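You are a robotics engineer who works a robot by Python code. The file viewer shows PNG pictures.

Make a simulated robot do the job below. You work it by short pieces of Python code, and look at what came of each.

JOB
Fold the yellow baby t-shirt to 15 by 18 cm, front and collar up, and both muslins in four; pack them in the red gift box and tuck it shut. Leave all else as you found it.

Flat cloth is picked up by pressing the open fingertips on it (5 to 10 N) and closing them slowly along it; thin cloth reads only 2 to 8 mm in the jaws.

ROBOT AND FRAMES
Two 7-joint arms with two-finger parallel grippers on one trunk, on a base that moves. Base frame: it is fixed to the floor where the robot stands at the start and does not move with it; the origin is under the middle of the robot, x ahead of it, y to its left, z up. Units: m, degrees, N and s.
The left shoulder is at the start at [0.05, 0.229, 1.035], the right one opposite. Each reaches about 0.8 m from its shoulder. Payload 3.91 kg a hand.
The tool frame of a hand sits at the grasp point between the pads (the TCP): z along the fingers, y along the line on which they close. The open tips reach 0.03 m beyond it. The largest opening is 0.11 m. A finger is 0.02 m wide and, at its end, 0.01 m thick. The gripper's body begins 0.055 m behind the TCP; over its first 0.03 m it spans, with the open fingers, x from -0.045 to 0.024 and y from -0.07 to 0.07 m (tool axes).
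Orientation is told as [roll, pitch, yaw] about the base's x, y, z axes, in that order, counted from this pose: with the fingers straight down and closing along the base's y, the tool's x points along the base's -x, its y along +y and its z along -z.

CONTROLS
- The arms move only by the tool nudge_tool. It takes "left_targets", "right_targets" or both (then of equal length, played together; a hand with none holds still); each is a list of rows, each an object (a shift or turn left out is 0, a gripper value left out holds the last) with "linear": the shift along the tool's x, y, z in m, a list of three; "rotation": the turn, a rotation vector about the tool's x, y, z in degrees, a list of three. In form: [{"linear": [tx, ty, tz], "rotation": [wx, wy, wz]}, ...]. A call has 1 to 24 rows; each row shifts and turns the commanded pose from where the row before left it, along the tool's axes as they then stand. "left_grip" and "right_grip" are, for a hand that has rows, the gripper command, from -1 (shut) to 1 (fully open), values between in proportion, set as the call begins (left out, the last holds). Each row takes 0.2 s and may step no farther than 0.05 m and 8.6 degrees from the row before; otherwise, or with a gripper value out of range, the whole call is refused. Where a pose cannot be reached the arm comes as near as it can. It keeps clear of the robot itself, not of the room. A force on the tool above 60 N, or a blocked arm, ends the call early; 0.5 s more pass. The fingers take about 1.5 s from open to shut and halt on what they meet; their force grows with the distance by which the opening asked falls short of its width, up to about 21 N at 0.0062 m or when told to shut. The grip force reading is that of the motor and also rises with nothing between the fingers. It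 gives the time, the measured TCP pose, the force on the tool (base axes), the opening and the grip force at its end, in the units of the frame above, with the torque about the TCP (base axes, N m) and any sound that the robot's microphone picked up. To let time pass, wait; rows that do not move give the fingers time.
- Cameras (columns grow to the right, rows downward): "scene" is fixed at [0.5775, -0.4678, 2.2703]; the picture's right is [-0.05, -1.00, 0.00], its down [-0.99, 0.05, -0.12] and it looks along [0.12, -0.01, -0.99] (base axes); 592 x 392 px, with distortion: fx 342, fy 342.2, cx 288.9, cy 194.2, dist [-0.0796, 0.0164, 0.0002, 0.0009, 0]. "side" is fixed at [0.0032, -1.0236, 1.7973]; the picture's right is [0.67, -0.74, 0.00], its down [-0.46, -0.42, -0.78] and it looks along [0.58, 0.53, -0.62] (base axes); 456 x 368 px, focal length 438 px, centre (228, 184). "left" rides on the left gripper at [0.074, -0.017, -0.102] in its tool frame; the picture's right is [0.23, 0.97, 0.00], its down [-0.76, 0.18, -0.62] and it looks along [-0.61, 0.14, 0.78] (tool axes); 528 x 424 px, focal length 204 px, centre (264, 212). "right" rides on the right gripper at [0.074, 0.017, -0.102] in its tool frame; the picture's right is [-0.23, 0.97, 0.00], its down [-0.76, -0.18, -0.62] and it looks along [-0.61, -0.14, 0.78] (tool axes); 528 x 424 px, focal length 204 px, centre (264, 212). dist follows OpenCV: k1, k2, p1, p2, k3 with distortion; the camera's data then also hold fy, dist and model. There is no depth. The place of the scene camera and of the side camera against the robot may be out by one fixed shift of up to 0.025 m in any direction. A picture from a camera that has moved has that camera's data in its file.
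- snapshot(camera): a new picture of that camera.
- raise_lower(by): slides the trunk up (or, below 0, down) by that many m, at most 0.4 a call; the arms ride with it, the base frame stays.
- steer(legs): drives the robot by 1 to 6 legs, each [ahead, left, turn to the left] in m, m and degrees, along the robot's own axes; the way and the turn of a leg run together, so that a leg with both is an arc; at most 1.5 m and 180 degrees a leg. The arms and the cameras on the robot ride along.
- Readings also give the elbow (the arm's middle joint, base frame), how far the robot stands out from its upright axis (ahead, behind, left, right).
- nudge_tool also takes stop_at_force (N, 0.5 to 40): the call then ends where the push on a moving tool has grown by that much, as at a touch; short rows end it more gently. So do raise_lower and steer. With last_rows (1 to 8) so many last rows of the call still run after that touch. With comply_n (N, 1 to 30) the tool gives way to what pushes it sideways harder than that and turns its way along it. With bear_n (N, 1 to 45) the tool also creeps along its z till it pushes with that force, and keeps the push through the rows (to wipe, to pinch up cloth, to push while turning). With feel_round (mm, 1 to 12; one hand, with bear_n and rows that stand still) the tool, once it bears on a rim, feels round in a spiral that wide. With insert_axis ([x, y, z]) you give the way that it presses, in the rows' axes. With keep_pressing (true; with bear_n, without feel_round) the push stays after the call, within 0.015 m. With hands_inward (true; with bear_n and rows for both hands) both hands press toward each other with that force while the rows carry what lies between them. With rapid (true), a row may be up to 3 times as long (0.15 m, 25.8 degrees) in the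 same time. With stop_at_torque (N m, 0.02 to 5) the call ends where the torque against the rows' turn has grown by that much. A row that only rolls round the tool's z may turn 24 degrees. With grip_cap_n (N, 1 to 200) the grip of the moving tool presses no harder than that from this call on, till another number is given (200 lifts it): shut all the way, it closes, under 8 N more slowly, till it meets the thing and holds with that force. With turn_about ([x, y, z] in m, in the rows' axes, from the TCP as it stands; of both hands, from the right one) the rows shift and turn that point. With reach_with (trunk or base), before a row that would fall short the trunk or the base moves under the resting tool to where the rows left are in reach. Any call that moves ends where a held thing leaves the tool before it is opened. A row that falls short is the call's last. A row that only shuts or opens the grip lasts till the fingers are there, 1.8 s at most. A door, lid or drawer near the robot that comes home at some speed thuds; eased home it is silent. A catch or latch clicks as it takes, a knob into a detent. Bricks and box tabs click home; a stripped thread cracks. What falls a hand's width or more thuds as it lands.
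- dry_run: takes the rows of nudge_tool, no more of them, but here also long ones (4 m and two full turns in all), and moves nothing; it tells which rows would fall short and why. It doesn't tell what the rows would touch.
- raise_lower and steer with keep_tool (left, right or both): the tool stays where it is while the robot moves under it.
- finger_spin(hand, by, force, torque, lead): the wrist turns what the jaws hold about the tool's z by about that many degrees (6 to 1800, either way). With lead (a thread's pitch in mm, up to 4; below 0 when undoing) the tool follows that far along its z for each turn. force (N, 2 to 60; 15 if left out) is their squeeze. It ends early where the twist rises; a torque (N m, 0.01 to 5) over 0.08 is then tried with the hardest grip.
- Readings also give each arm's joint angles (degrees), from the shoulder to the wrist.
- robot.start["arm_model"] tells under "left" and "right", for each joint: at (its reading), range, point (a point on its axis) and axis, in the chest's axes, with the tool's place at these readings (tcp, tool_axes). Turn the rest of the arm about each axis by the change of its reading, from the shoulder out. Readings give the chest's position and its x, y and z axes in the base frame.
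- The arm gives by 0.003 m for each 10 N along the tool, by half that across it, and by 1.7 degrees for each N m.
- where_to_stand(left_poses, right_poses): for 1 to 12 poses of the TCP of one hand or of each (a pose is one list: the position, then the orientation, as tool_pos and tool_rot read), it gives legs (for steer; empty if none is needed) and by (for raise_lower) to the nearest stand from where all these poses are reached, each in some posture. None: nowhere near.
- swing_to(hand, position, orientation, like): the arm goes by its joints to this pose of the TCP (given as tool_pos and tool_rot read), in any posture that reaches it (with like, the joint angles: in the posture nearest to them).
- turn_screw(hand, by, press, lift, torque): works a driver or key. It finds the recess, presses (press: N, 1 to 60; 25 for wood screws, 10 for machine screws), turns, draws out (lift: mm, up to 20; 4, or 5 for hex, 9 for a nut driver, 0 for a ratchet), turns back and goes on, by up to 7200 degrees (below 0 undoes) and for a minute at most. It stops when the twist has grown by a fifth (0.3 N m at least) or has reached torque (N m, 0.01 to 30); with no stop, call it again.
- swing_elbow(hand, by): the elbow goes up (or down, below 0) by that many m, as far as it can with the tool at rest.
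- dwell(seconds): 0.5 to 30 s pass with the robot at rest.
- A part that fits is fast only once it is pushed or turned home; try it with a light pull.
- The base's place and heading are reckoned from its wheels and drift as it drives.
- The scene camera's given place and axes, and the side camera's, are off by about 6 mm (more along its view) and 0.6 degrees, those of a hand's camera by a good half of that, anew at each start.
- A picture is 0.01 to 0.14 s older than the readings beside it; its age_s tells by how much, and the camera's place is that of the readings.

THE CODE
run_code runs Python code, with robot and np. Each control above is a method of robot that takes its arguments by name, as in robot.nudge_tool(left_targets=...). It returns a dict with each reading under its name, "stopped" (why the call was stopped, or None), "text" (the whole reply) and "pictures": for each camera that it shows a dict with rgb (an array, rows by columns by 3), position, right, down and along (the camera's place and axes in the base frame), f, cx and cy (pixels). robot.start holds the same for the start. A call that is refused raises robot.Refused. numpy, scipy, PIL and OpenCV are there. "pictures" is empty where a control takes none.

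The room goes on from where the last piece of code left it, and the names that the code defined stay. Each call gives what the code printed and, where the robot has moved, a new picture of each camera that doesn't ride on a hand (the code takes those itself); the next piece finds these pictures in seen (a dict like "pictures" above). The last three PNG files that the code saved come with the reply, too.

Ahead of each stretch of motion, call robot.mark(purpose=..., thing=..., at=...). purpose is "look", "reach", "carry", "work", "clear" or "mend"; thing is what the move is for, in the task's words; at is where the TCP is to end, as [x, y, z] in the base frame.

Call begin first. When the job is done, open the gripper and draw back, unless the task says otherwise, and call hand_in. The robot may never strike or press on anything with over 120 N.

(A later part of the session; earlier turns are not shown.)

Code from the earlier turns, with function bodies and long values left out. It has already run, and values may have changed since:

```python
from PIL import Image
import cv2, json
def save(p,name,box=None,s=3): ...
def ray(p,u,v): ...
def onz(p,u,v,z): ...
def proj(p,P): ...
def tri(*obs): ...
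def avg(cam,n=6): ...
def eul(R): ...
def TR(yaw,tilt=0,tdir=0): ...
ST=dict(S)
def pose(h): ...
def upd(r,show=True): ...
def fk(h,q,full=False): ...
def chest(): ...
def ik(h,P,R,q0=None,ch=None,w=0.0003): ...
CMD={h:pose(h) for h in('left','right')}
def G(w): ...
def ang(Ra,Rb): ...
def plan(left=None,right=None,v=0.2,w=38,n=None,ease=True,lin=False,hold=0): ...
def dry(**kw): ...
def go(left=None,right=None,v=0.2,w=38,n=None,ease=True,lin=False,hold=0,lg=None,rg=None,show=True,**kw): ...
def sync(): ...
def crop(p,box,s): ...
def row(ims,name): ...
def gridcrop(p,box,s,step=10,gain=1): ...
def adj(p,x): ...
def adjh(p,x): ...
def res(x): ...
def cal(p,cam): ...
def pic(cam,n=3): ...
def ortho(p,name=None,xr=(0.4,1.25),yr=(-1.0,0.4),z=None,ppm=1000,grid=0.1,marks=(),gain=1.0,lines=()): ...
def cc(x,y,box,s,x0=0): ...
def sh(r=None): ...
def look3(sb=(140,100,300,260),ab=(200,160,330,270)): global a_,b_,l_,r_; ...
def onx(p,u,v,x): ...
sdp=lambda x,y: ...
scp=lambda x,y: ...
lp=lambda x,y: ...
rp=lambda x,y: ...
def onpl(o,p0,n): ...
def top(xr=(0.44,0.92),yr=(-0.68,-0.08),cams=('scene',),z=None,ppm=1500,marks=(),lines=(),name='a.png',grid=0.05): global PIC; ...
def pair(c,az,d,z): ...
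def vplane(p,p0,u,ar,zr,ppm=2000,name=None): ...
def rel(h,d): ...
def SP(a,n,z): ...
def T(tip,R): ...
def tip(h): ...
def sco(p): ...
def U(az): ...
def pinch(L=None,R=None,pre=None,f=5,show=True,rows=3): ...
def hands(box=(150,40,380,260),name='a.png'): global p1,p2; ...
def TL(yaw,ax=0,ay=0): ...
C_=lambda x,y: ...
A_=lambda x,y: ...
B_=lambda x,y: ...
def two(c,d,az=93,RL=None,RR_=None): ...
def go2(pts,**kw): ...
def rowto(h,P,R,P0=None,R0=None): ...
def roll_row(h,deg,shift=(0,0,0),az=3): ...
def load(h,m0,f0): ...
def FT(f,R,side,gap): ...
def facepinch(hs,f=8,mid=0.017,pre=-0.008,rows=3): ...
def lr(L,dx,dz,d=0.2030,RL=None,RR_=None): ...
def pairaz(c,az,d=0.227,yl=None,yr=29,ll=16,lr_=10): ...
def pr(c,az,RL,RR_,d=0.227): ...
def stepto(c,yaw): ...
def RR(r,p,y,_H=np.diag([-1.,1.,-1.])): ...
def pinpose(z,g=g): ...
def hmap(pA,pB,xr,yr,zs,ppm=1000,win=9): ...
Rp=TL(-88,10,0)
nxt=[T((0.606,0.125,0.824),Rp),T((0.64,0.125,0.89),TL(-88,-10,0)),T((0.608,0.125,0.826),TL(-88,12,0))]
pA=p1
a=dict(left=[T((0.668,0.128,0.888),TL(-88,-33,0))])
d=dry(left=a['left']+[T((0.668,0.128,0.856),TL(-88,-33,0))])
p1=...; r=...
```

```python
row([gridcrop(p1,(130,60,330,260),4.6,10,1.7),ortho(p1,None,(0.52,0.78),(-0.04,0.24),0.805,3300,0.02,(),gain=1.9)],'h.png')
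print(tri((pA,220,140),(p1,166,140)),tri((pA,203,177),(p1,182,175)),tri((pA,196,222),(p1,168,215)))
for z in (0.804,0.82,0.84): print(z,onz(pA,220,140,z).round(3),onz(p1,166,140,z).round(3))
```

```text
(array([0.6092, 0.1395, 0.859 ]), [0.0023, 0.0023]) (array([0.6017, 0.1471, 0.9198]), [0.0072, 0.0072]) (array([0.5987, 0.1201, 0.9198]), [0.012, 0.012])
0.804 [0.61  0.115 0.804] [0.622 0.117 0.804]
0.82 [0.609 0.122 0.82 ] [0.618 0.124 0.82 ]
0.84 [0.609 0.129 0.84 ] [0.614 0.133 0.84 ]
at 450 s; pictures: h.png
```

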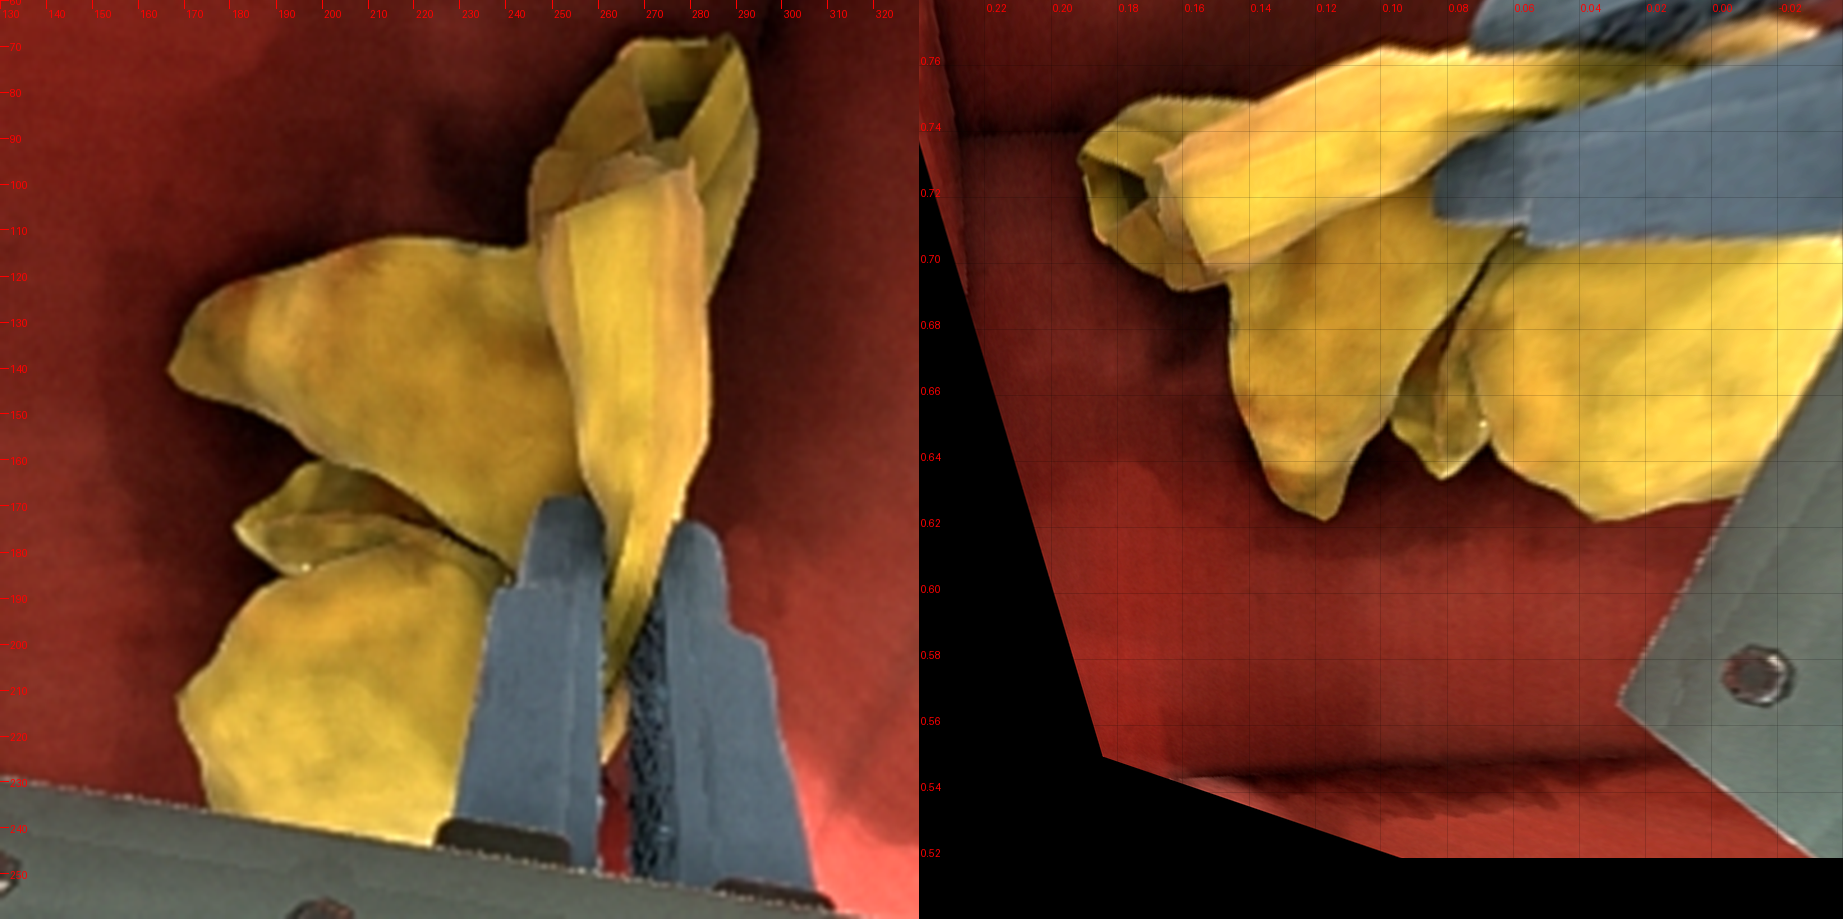

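```python
pA=p1
a=dict(left=[T((0.686,0.128,0.918),TL(-88,-36,0))])
d=dry(**a)
if 'every row' in d['text']:
    r=go(**a,v=0.06,w=30);print(tip('left'))
    p1=pic('left',3)
    row([gridcrop(p1,(130,60,330,260),4.6,10,1.7),ortho(p1,None,(0.52,0.78),(-0.04,0.24),0.815,3300,0.02,(),gain=1.9)],'h.png')
    row([ortho(pic('scene',5),None,(0.52,0.78),(-0.04,0.24),0.82,3300,0.02,(),gain=1.7),gridcrop(pic('side',5),(100,140,170,200),13,5,1.5)],'t.png')
```

```text
dry 1 rows: every row is in reach
t 450.7 stop None
  left [0.6686, 0.1287, 0.9427] [35.8, -1.0, -88.4] F [-1.5, -0.7, 0.4] gap 0.0068 gf 13.8 q [88, 92, -106, 121, 58, -45, -48] el [0.29 0.25 1.18]
  right [0.7372, -0.4861, 0.9052] [1.8, 0.1, -5.9] F [0.1, 0.1, -0.4] gap 0.0403 gf 0.2 q [78, 48, -90, 100, -98, 81, -119] el [ 0.55 -0.73  1.14]
  !! ["left joints allow a turn about the tool's z of: [120.0, -220.0]"]
[0.68615375 0.1287655  0.91837179]
at 452 s; pictures: scene, side, h.png, t.png
```

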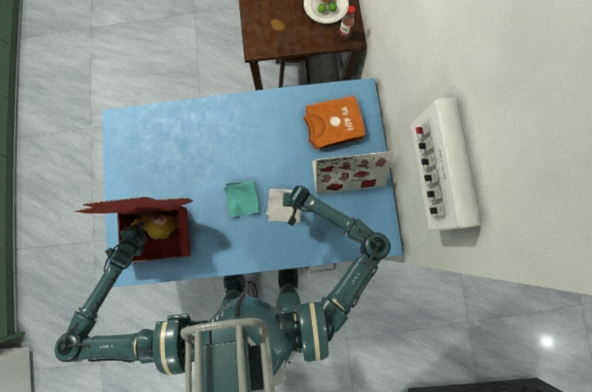

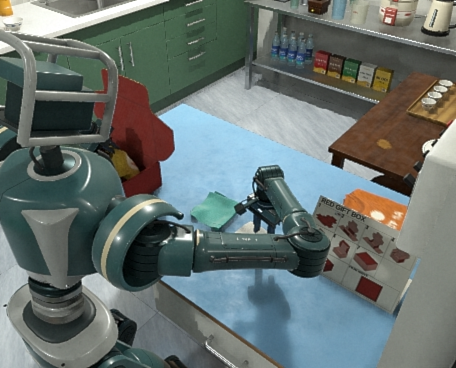

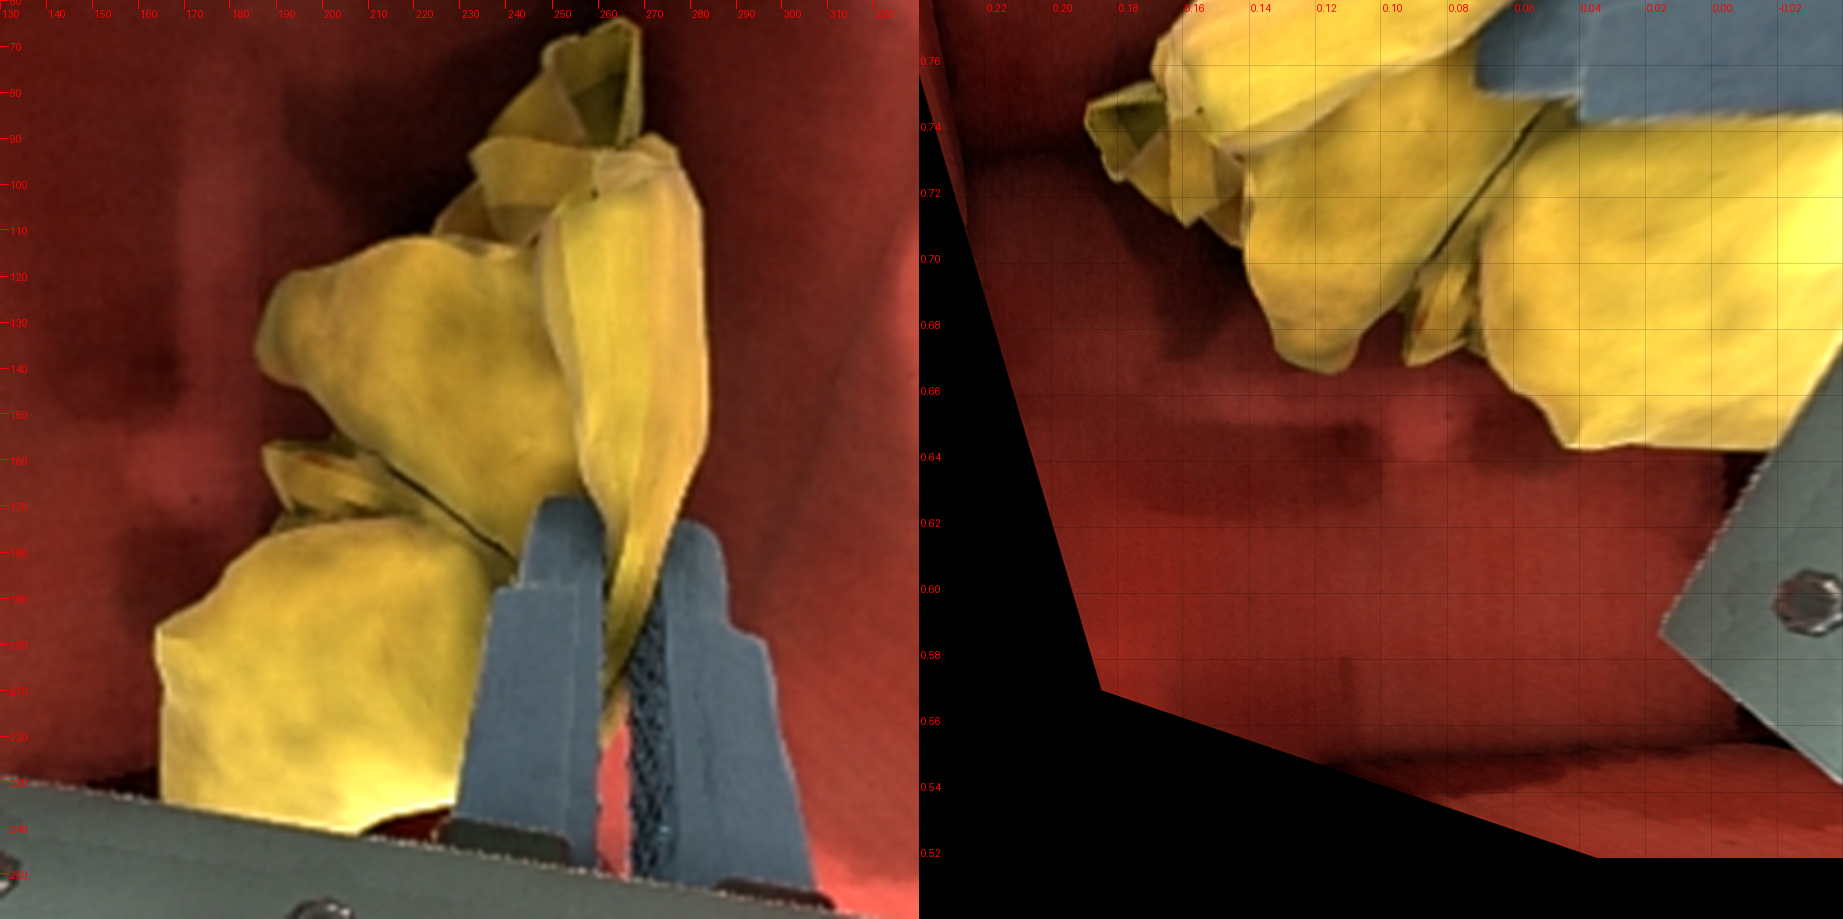

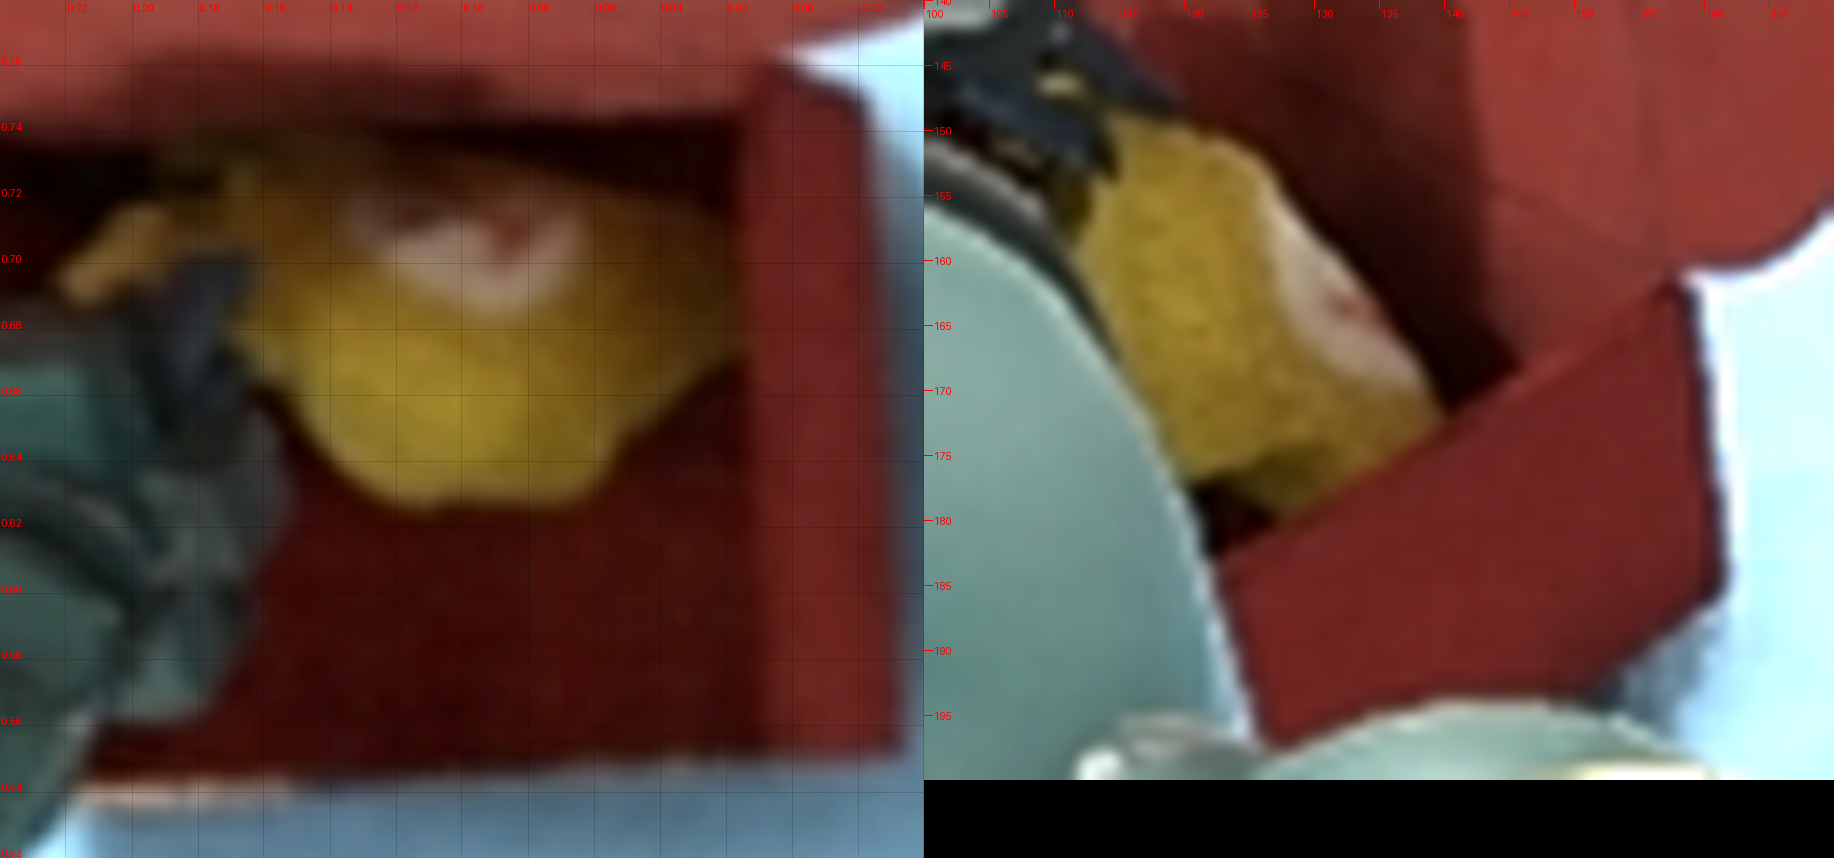

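```python
a=dict(left=[T((0.672,0.128,0.903),TL(-88,-40,0)),T((0.645,0.128,0.892),TL(-88,-36,0)),T((0.618,0.128,0.878),TL(-88,-25,0))])
d=dry(**a)
if 'every row' in d['text']:
    r=go(**a,v=0.07,w=30);print(tip('left'))
    p1=pic('left',3)
    row([gridcrop(p1,(170,60,380,260),4.4,10,1.7),ortho(p1,None,(0.52,0.78),(-0.04,0.24),0.815,3300,0.02,(),gain=1.9)],'h.png')
    row([ortho(pic('scene',5),None,(0.52,0.78),(-0.04,0.24),0.82,3300,0.02,(),gain=1.7),gridcrop(pic('side',5),(100,140,170,200),13,5,1.5)],'t.png')
```

```text
dry 4 rows: every row is in reach
t 453.3 stop None
  left [0.605, 0.1273, 0.9046] [25.0, -0.6, -88.3] F [-0.9, -0.5, 0.4] gap 0.0068 gf 13.1 q [87, 96, -110, 126, 61, -50, -52] el [0.27 0.25 1.18]
  right [0.7371, -0.4861, 0.9052] [1.8, 0.1, -6.0] F [0.1, 0.2, -0.3] gap 0.0403 gf 0.1 q [78, 48, -90, 100, -98, 81, -119] el [ 0.55 -0.73  1.14]
  !! ["left joints allow a turn about the tool's z of: [120.0, -220.0]"]
[0.61768141 0.12739153 0.87741226]
at 454 s; pictures: scene, side, h.png, t.png
```

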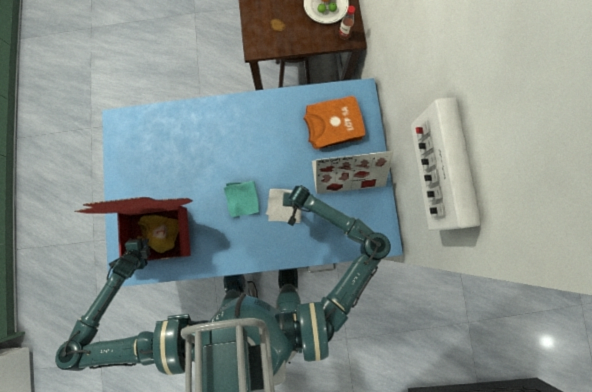

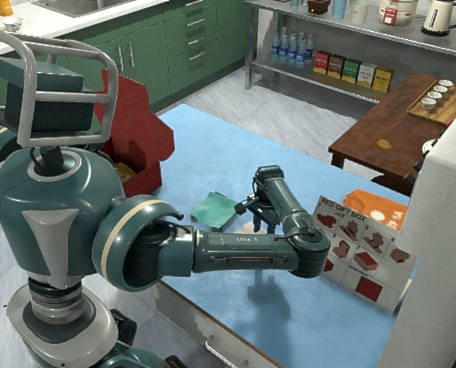

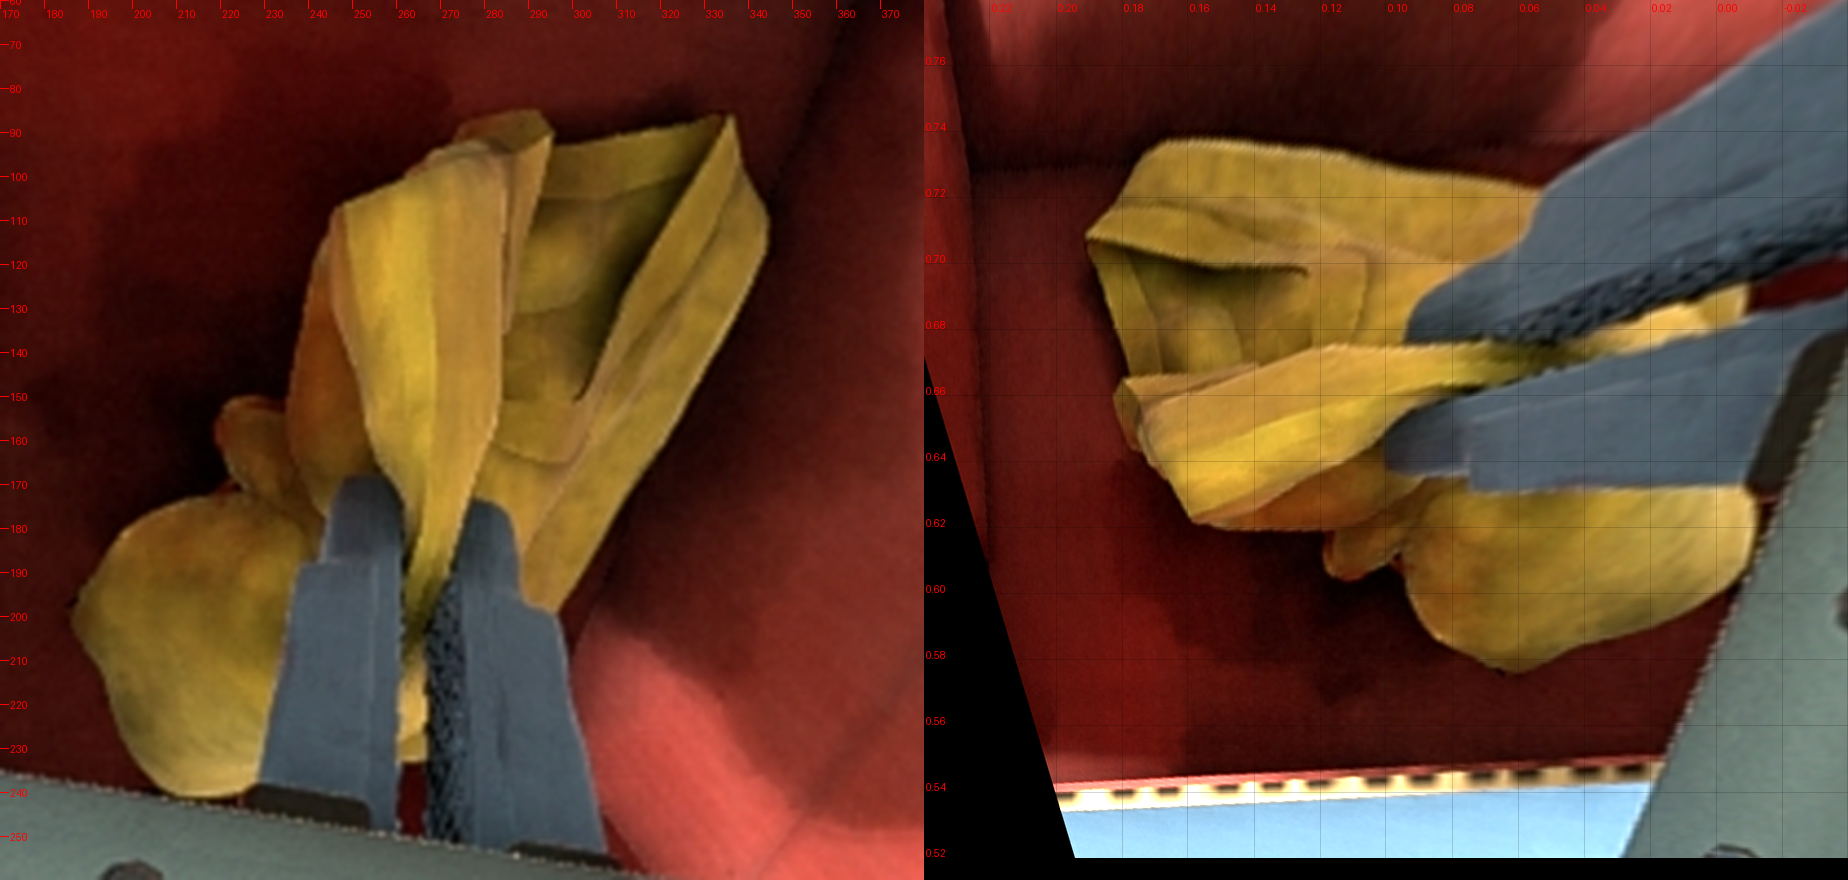

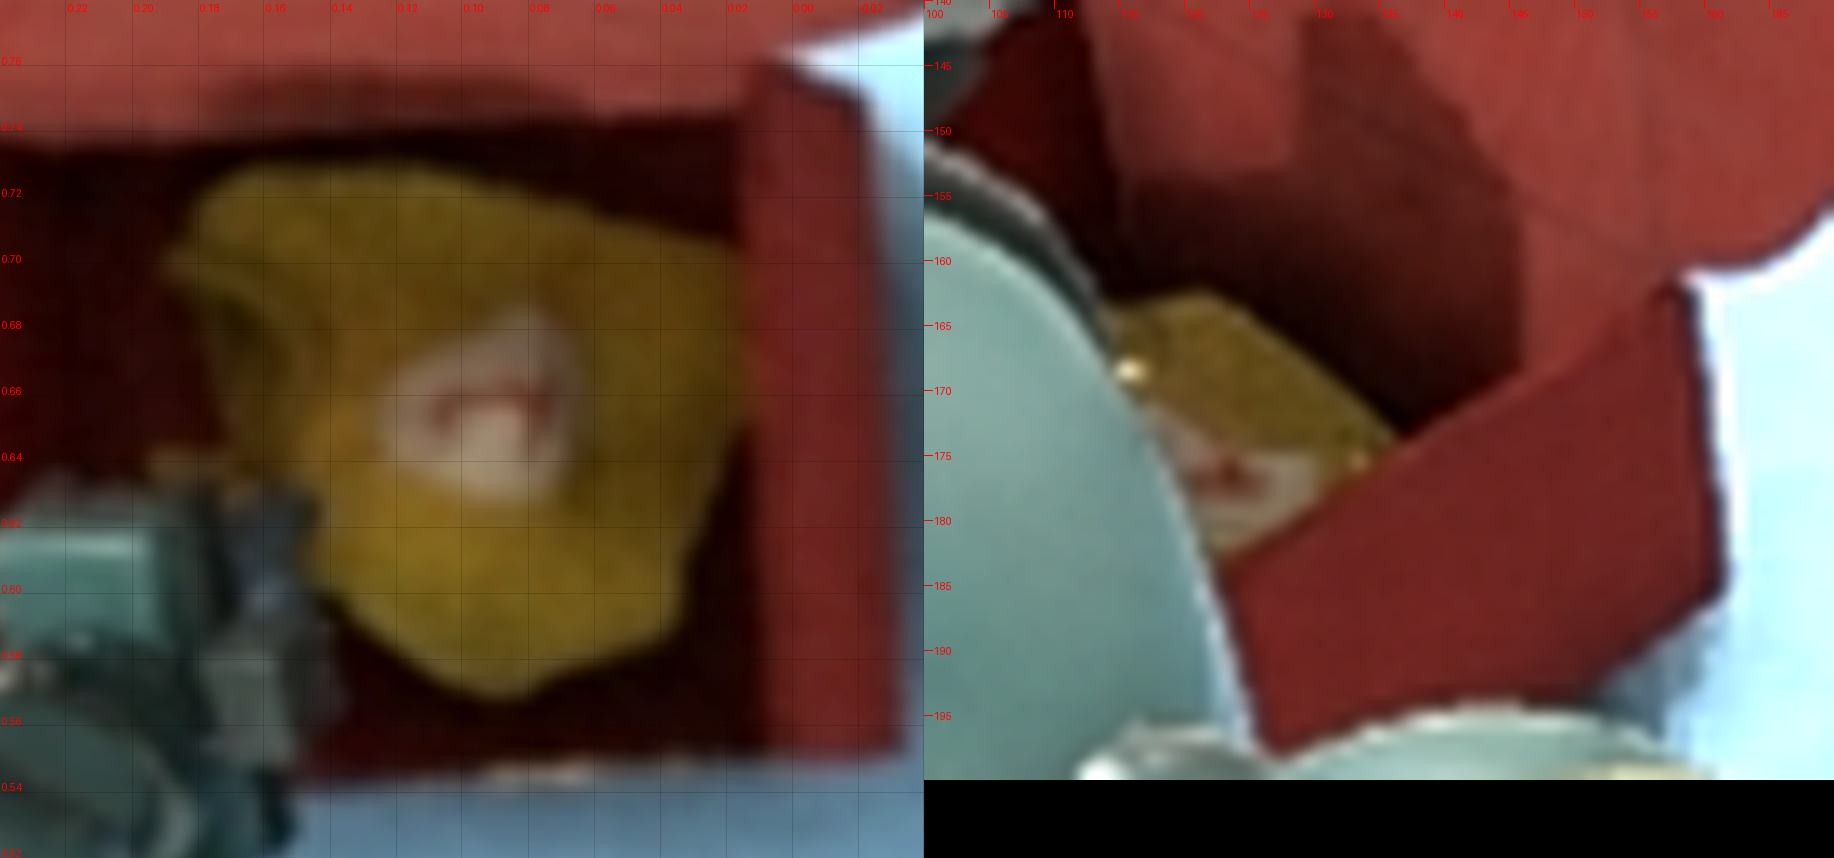

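```python
g=0.022
a=dict(left=[T((0.610,0.128,0.856),TL(-88,-11,0)),T((0.607,0.128,0.838),TL(-88,2,0)),T((0.606,0.128,0.822),TL(-88,11,0))])
d=dry(**a)
if 'every row' in d['text']:
    r=go(**a,v=0.06,w=30,stop_at_force=5);print(tip('left'));pa=pic('left',2)
    go(left=[CMD['left'][0]],n=1,hold=1,lg=g,show=False);pb=pic('left',2)
    row([gridcrop(pa,(150,50,430,290),3.3,20,1.7),gridcrop(pb,(150,50,430,290),3.3,20,1.7)],'h.png')
    row([ortho(p,None,(0.52,0.78),(-0.04,0.24),0.82,3300,0.02,(),gain=1.7) for p in (pb,pic('scene',4))],'t.png')
```

```text
dry 6 rows: every row is in reach
t 456.2 stop None
  left [0.6125, 0.1278, 0.8521] [-10.7, 0.1, -88.1] F [0.2, 0.4, 2.1] gap 0.0068 gf 13.7 q [86, 72, -112, 100, 89, -74, -64] el [0.4  0.23 1.17]
  right [0.7371, -0.4861, 0.9052] [1.9, 0.1, -5.9] F [0.1, 0.0, -0.2] gap 0.0403 gf 0.1 q [78, 48, -90, 100, -98, 81, -119] el [ 0.55 -0.73  1.14]
  !! ["left joints allow a turn about the tool's z of: [100.0, -230.0]"]
[0.60693136 0.12766675 0.82262166]
at 457 s; pictures: scene, side, h.png, t.png
```

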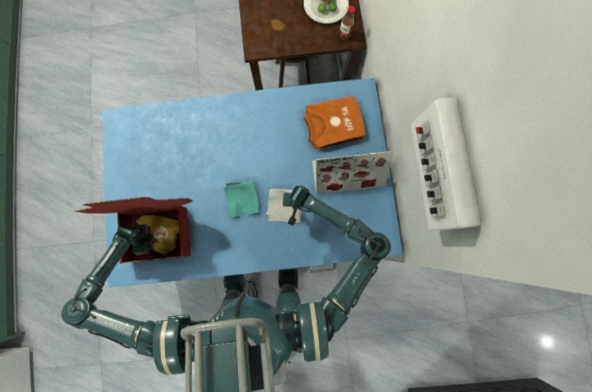

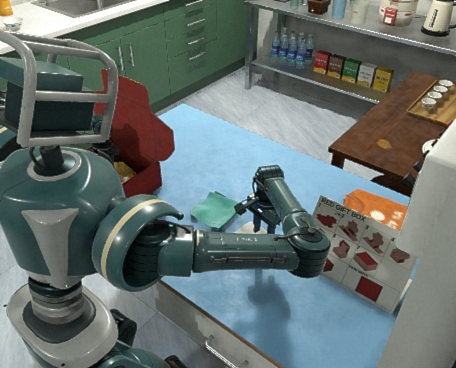

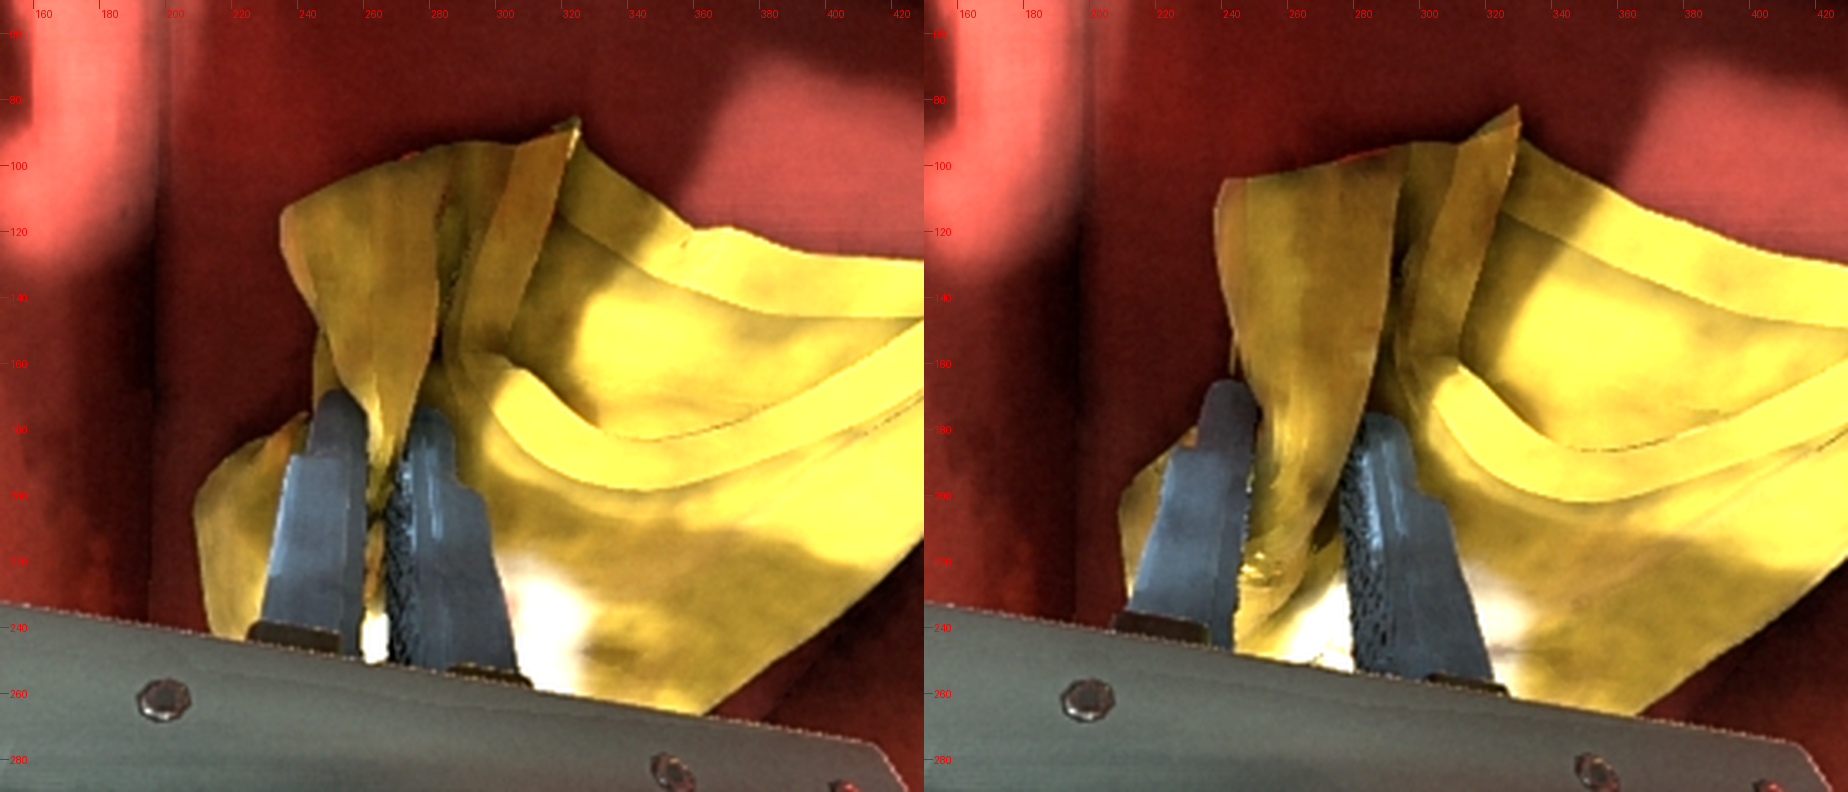

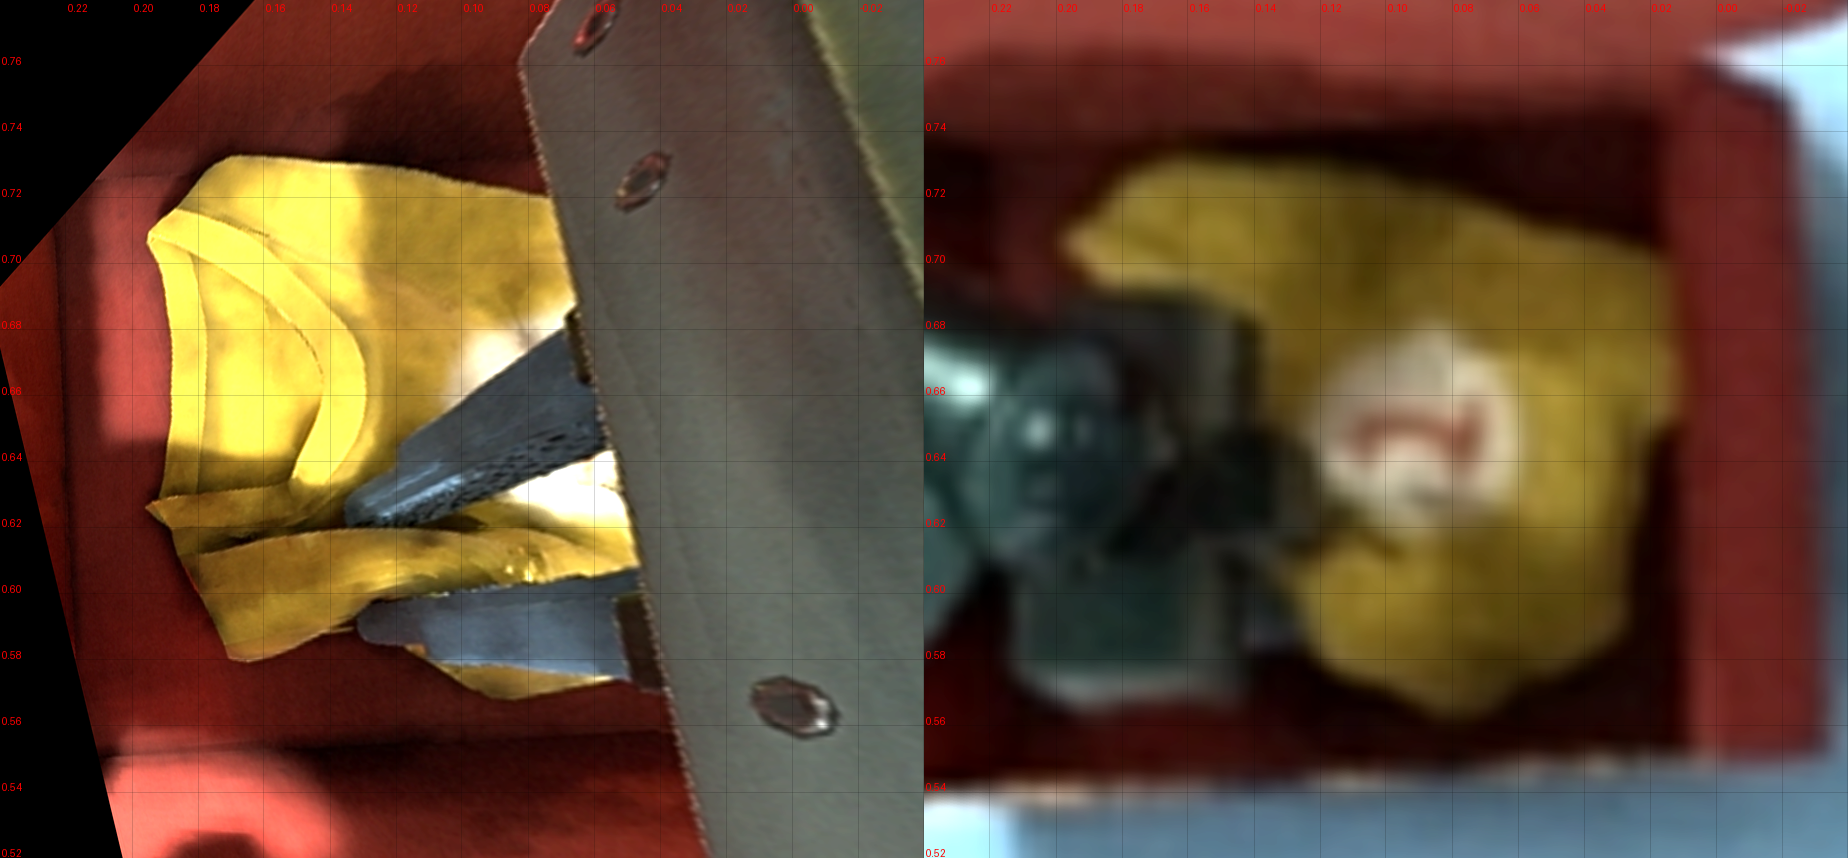

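```python
robot.mark(purpose='clear',thing='yellow t-shirt',at=[0.64,0.08,0.99])
a=dict(left=[T((0.595,0.128,0.826),TL(-88,13,0)),T((0.587,0.128,0.836),TL(-88,15,0)),T((0.592,0.127,0.87),TL(-85,12,0)),T((0.615,0.11,0.925),TL(-55,4,0)),T((0.632,0.075,0.96),TL(-15,0,0))])
d=dry(**a)
if 'every row' in d['text']:
    r=go(**a,v=0.09,w=40);print(tip('left'))
    p1=pic('left',4);pc=pic('scene',5)
    row([ortho(p,None,(0.52,0.78),(-0.04,0.24),0.82,3300,0.02,(),gain=1.7) for p in (p1,pc)],'t.png')
    row([gridcrop(p1,(170,0,400,230),4.2,10,1.8),gridcrop(pic('side',5),(100,140,170,200),13,5,1.5)],'h.png')
```

```text
dry 12 rows: every row is in reach
t 460.4 stop None
  left [0.6326, 0.0753, 0.9901] [-0.1, 0.3, -14.8] F [0.0, 0.3, -0.2] gap 0.0216 gf 0.1 q [100, 75, -103, 115, 92, -87, 21] el [0.38 0.24 1.2 ]
  right [0.7372, -0.4861, 0.9052] [1.8, 0.1, -5.9] F [0.2, 0.2, -0.2] gap 0.0403 gf 0.0 q [78, 48, -90, 100, -98, 81, -119] el [ 0.55 -0.73  1.14]
  !! ["left joints allow a turn about the tool's z of: [190.0, -150.0]"]
[0.63243476 0.0752895  0.96010046]
at 460 s; pictures: scene, side, t.png, h.png
```

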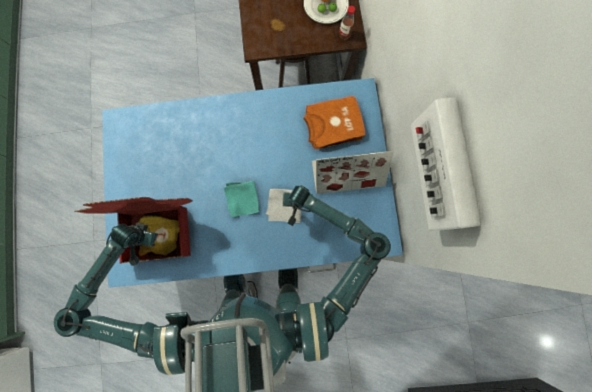

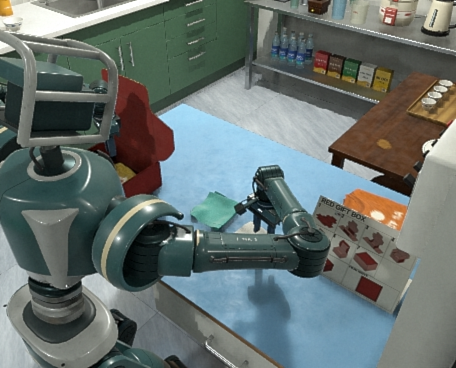

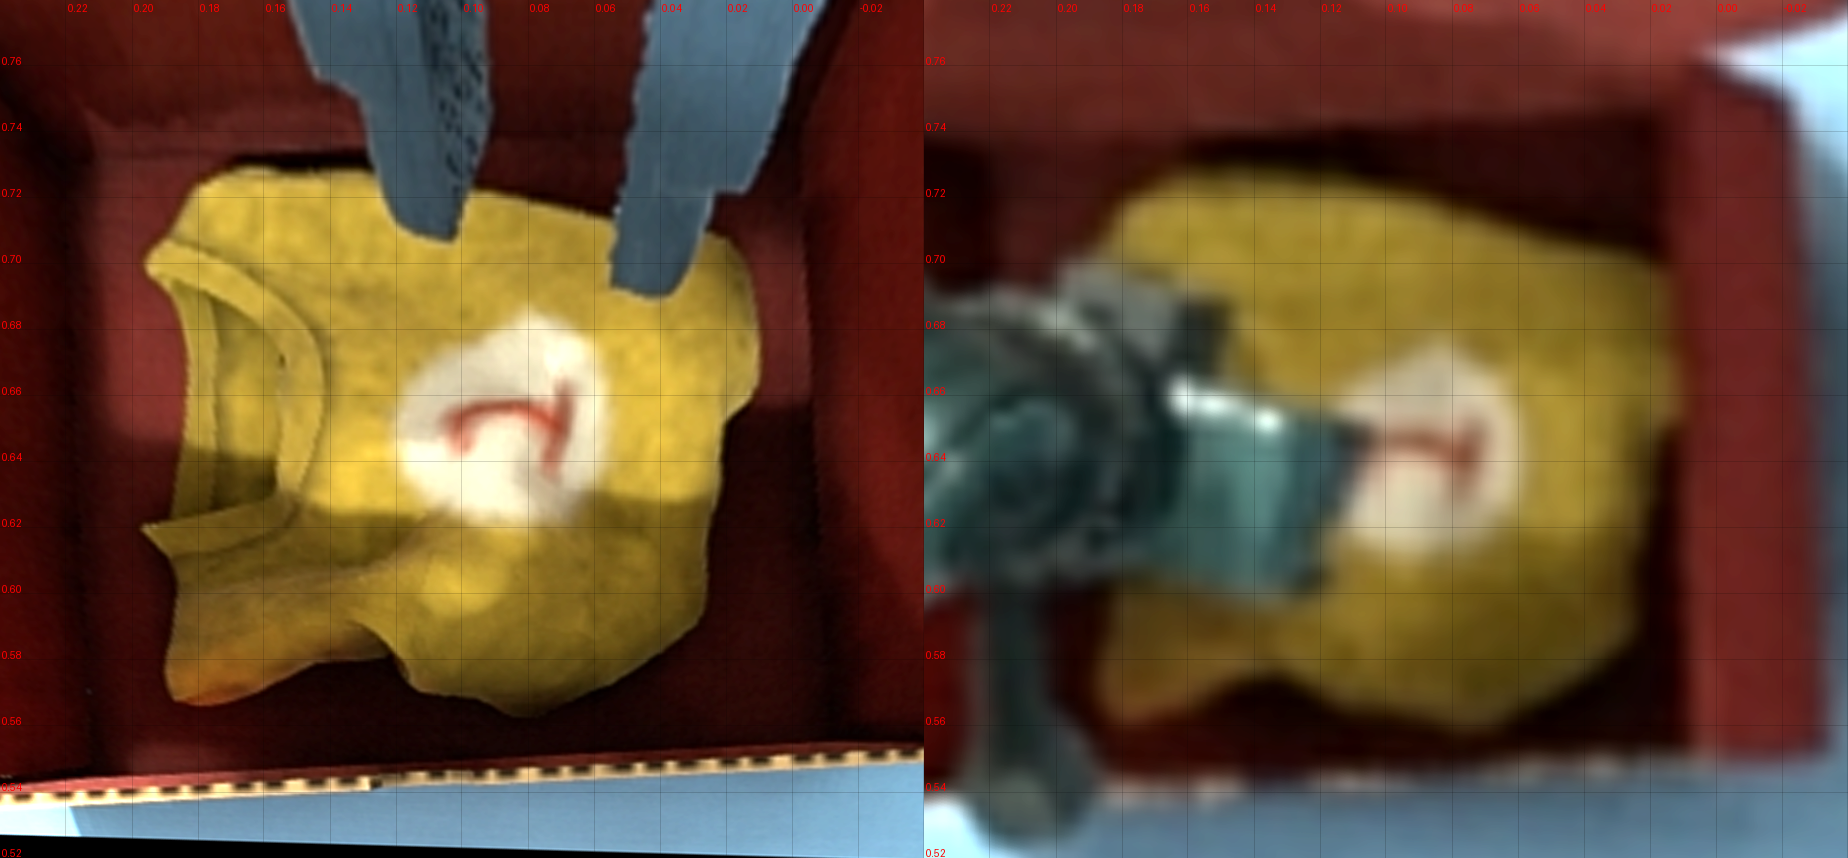

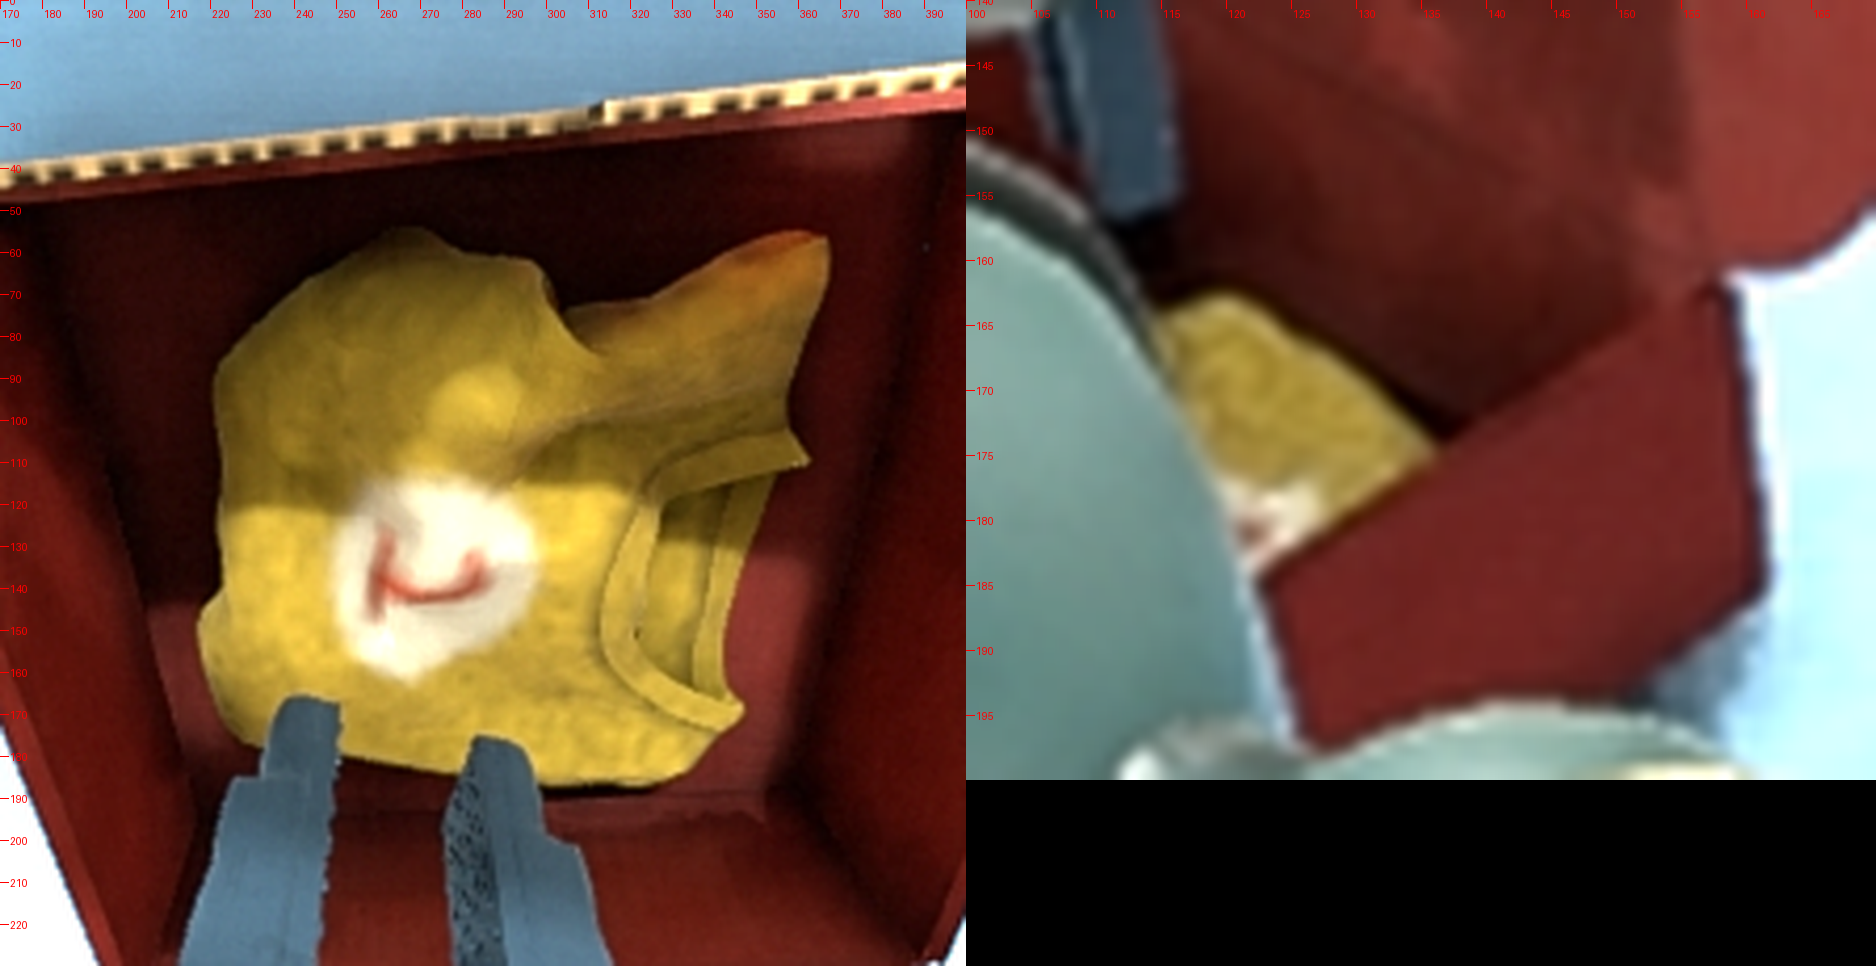

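```python
def outline(p,z,col='y',xr=(0.52,0.78),yr=(-0.04,0.24),ppm=3000):
    I=np.array(ortho(p,None,xr,yr,z,ppm,None,())).astype(np.float32);R_,G_,B_=I[...,0],I[...,1],I[...,2]
    if col=='y': M=(G_>0.5*R_)&(G_>22)&(R_>=G_*0.95)
    elif col=='g': M=(G_>R_*1.1)&(G_>B_*1.05)
    else: M=(G_>0.8*R_)&(B_<G_*1.02)&(G_>40)&(R_>0.85*G_)
    M=cv2.morphologyEx(M.astype(np.uint8),cv2.MORPH_OPEN,np.ones((15,15),np.uint8))
    c=max(cv2.findContours(M,cv2.RETR_EXTERNAL,cv2.CHAIN_APPROX_NONE)[0],key=cv2.contourArea)
    (cx,cy),(w,h),an=cv2.minAreaRect(c);hull=cv2.convexHull(c)
    print('rect %.3f x %.3f  ang %.0f  centre (%.3f,%.3f) fill %.2f hullfill %.2f'%(w/ppm,h/ppm,an,xr[1]-cy/ppm,yr[1]-cx/ppm,cv2.contourArea(c)/w/h,cv2.contourArea(hull)/w/h))
    J=np.clip(I*1.6,0,255).astype(np.uint8).copy();cv2.drawContours(J,[c],-1,(0,0,255),2);cv2.drawContours(J,[cv2.boxPoints(((cx,cy),(w,h),an)).astype(int)],-1,(0,255,0),1)
    return Image.fromarray(J)
row([outline(p1,0.822),outline(pc,0.822)],'t.png')
for n,a_,b_ in [('near collar pt',(362,110),None)]: pass
ps=pic('side',5)
print(tri((p1,328,186),(ps,120,162.5)))
```

```text
rect 0.186 x 0.160  ang 1  centre (0.648,0.103) fill 0.79 hullfill 0.88
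rect 0.214 x 0.167  ang 1  centre (0.645,0.117) fill 0.58 hullfill 0.81
(array([0.7169, 0.1675, 0.8352]), [0.0009, 0.0009])
at 460 s; pictures: t.png
```

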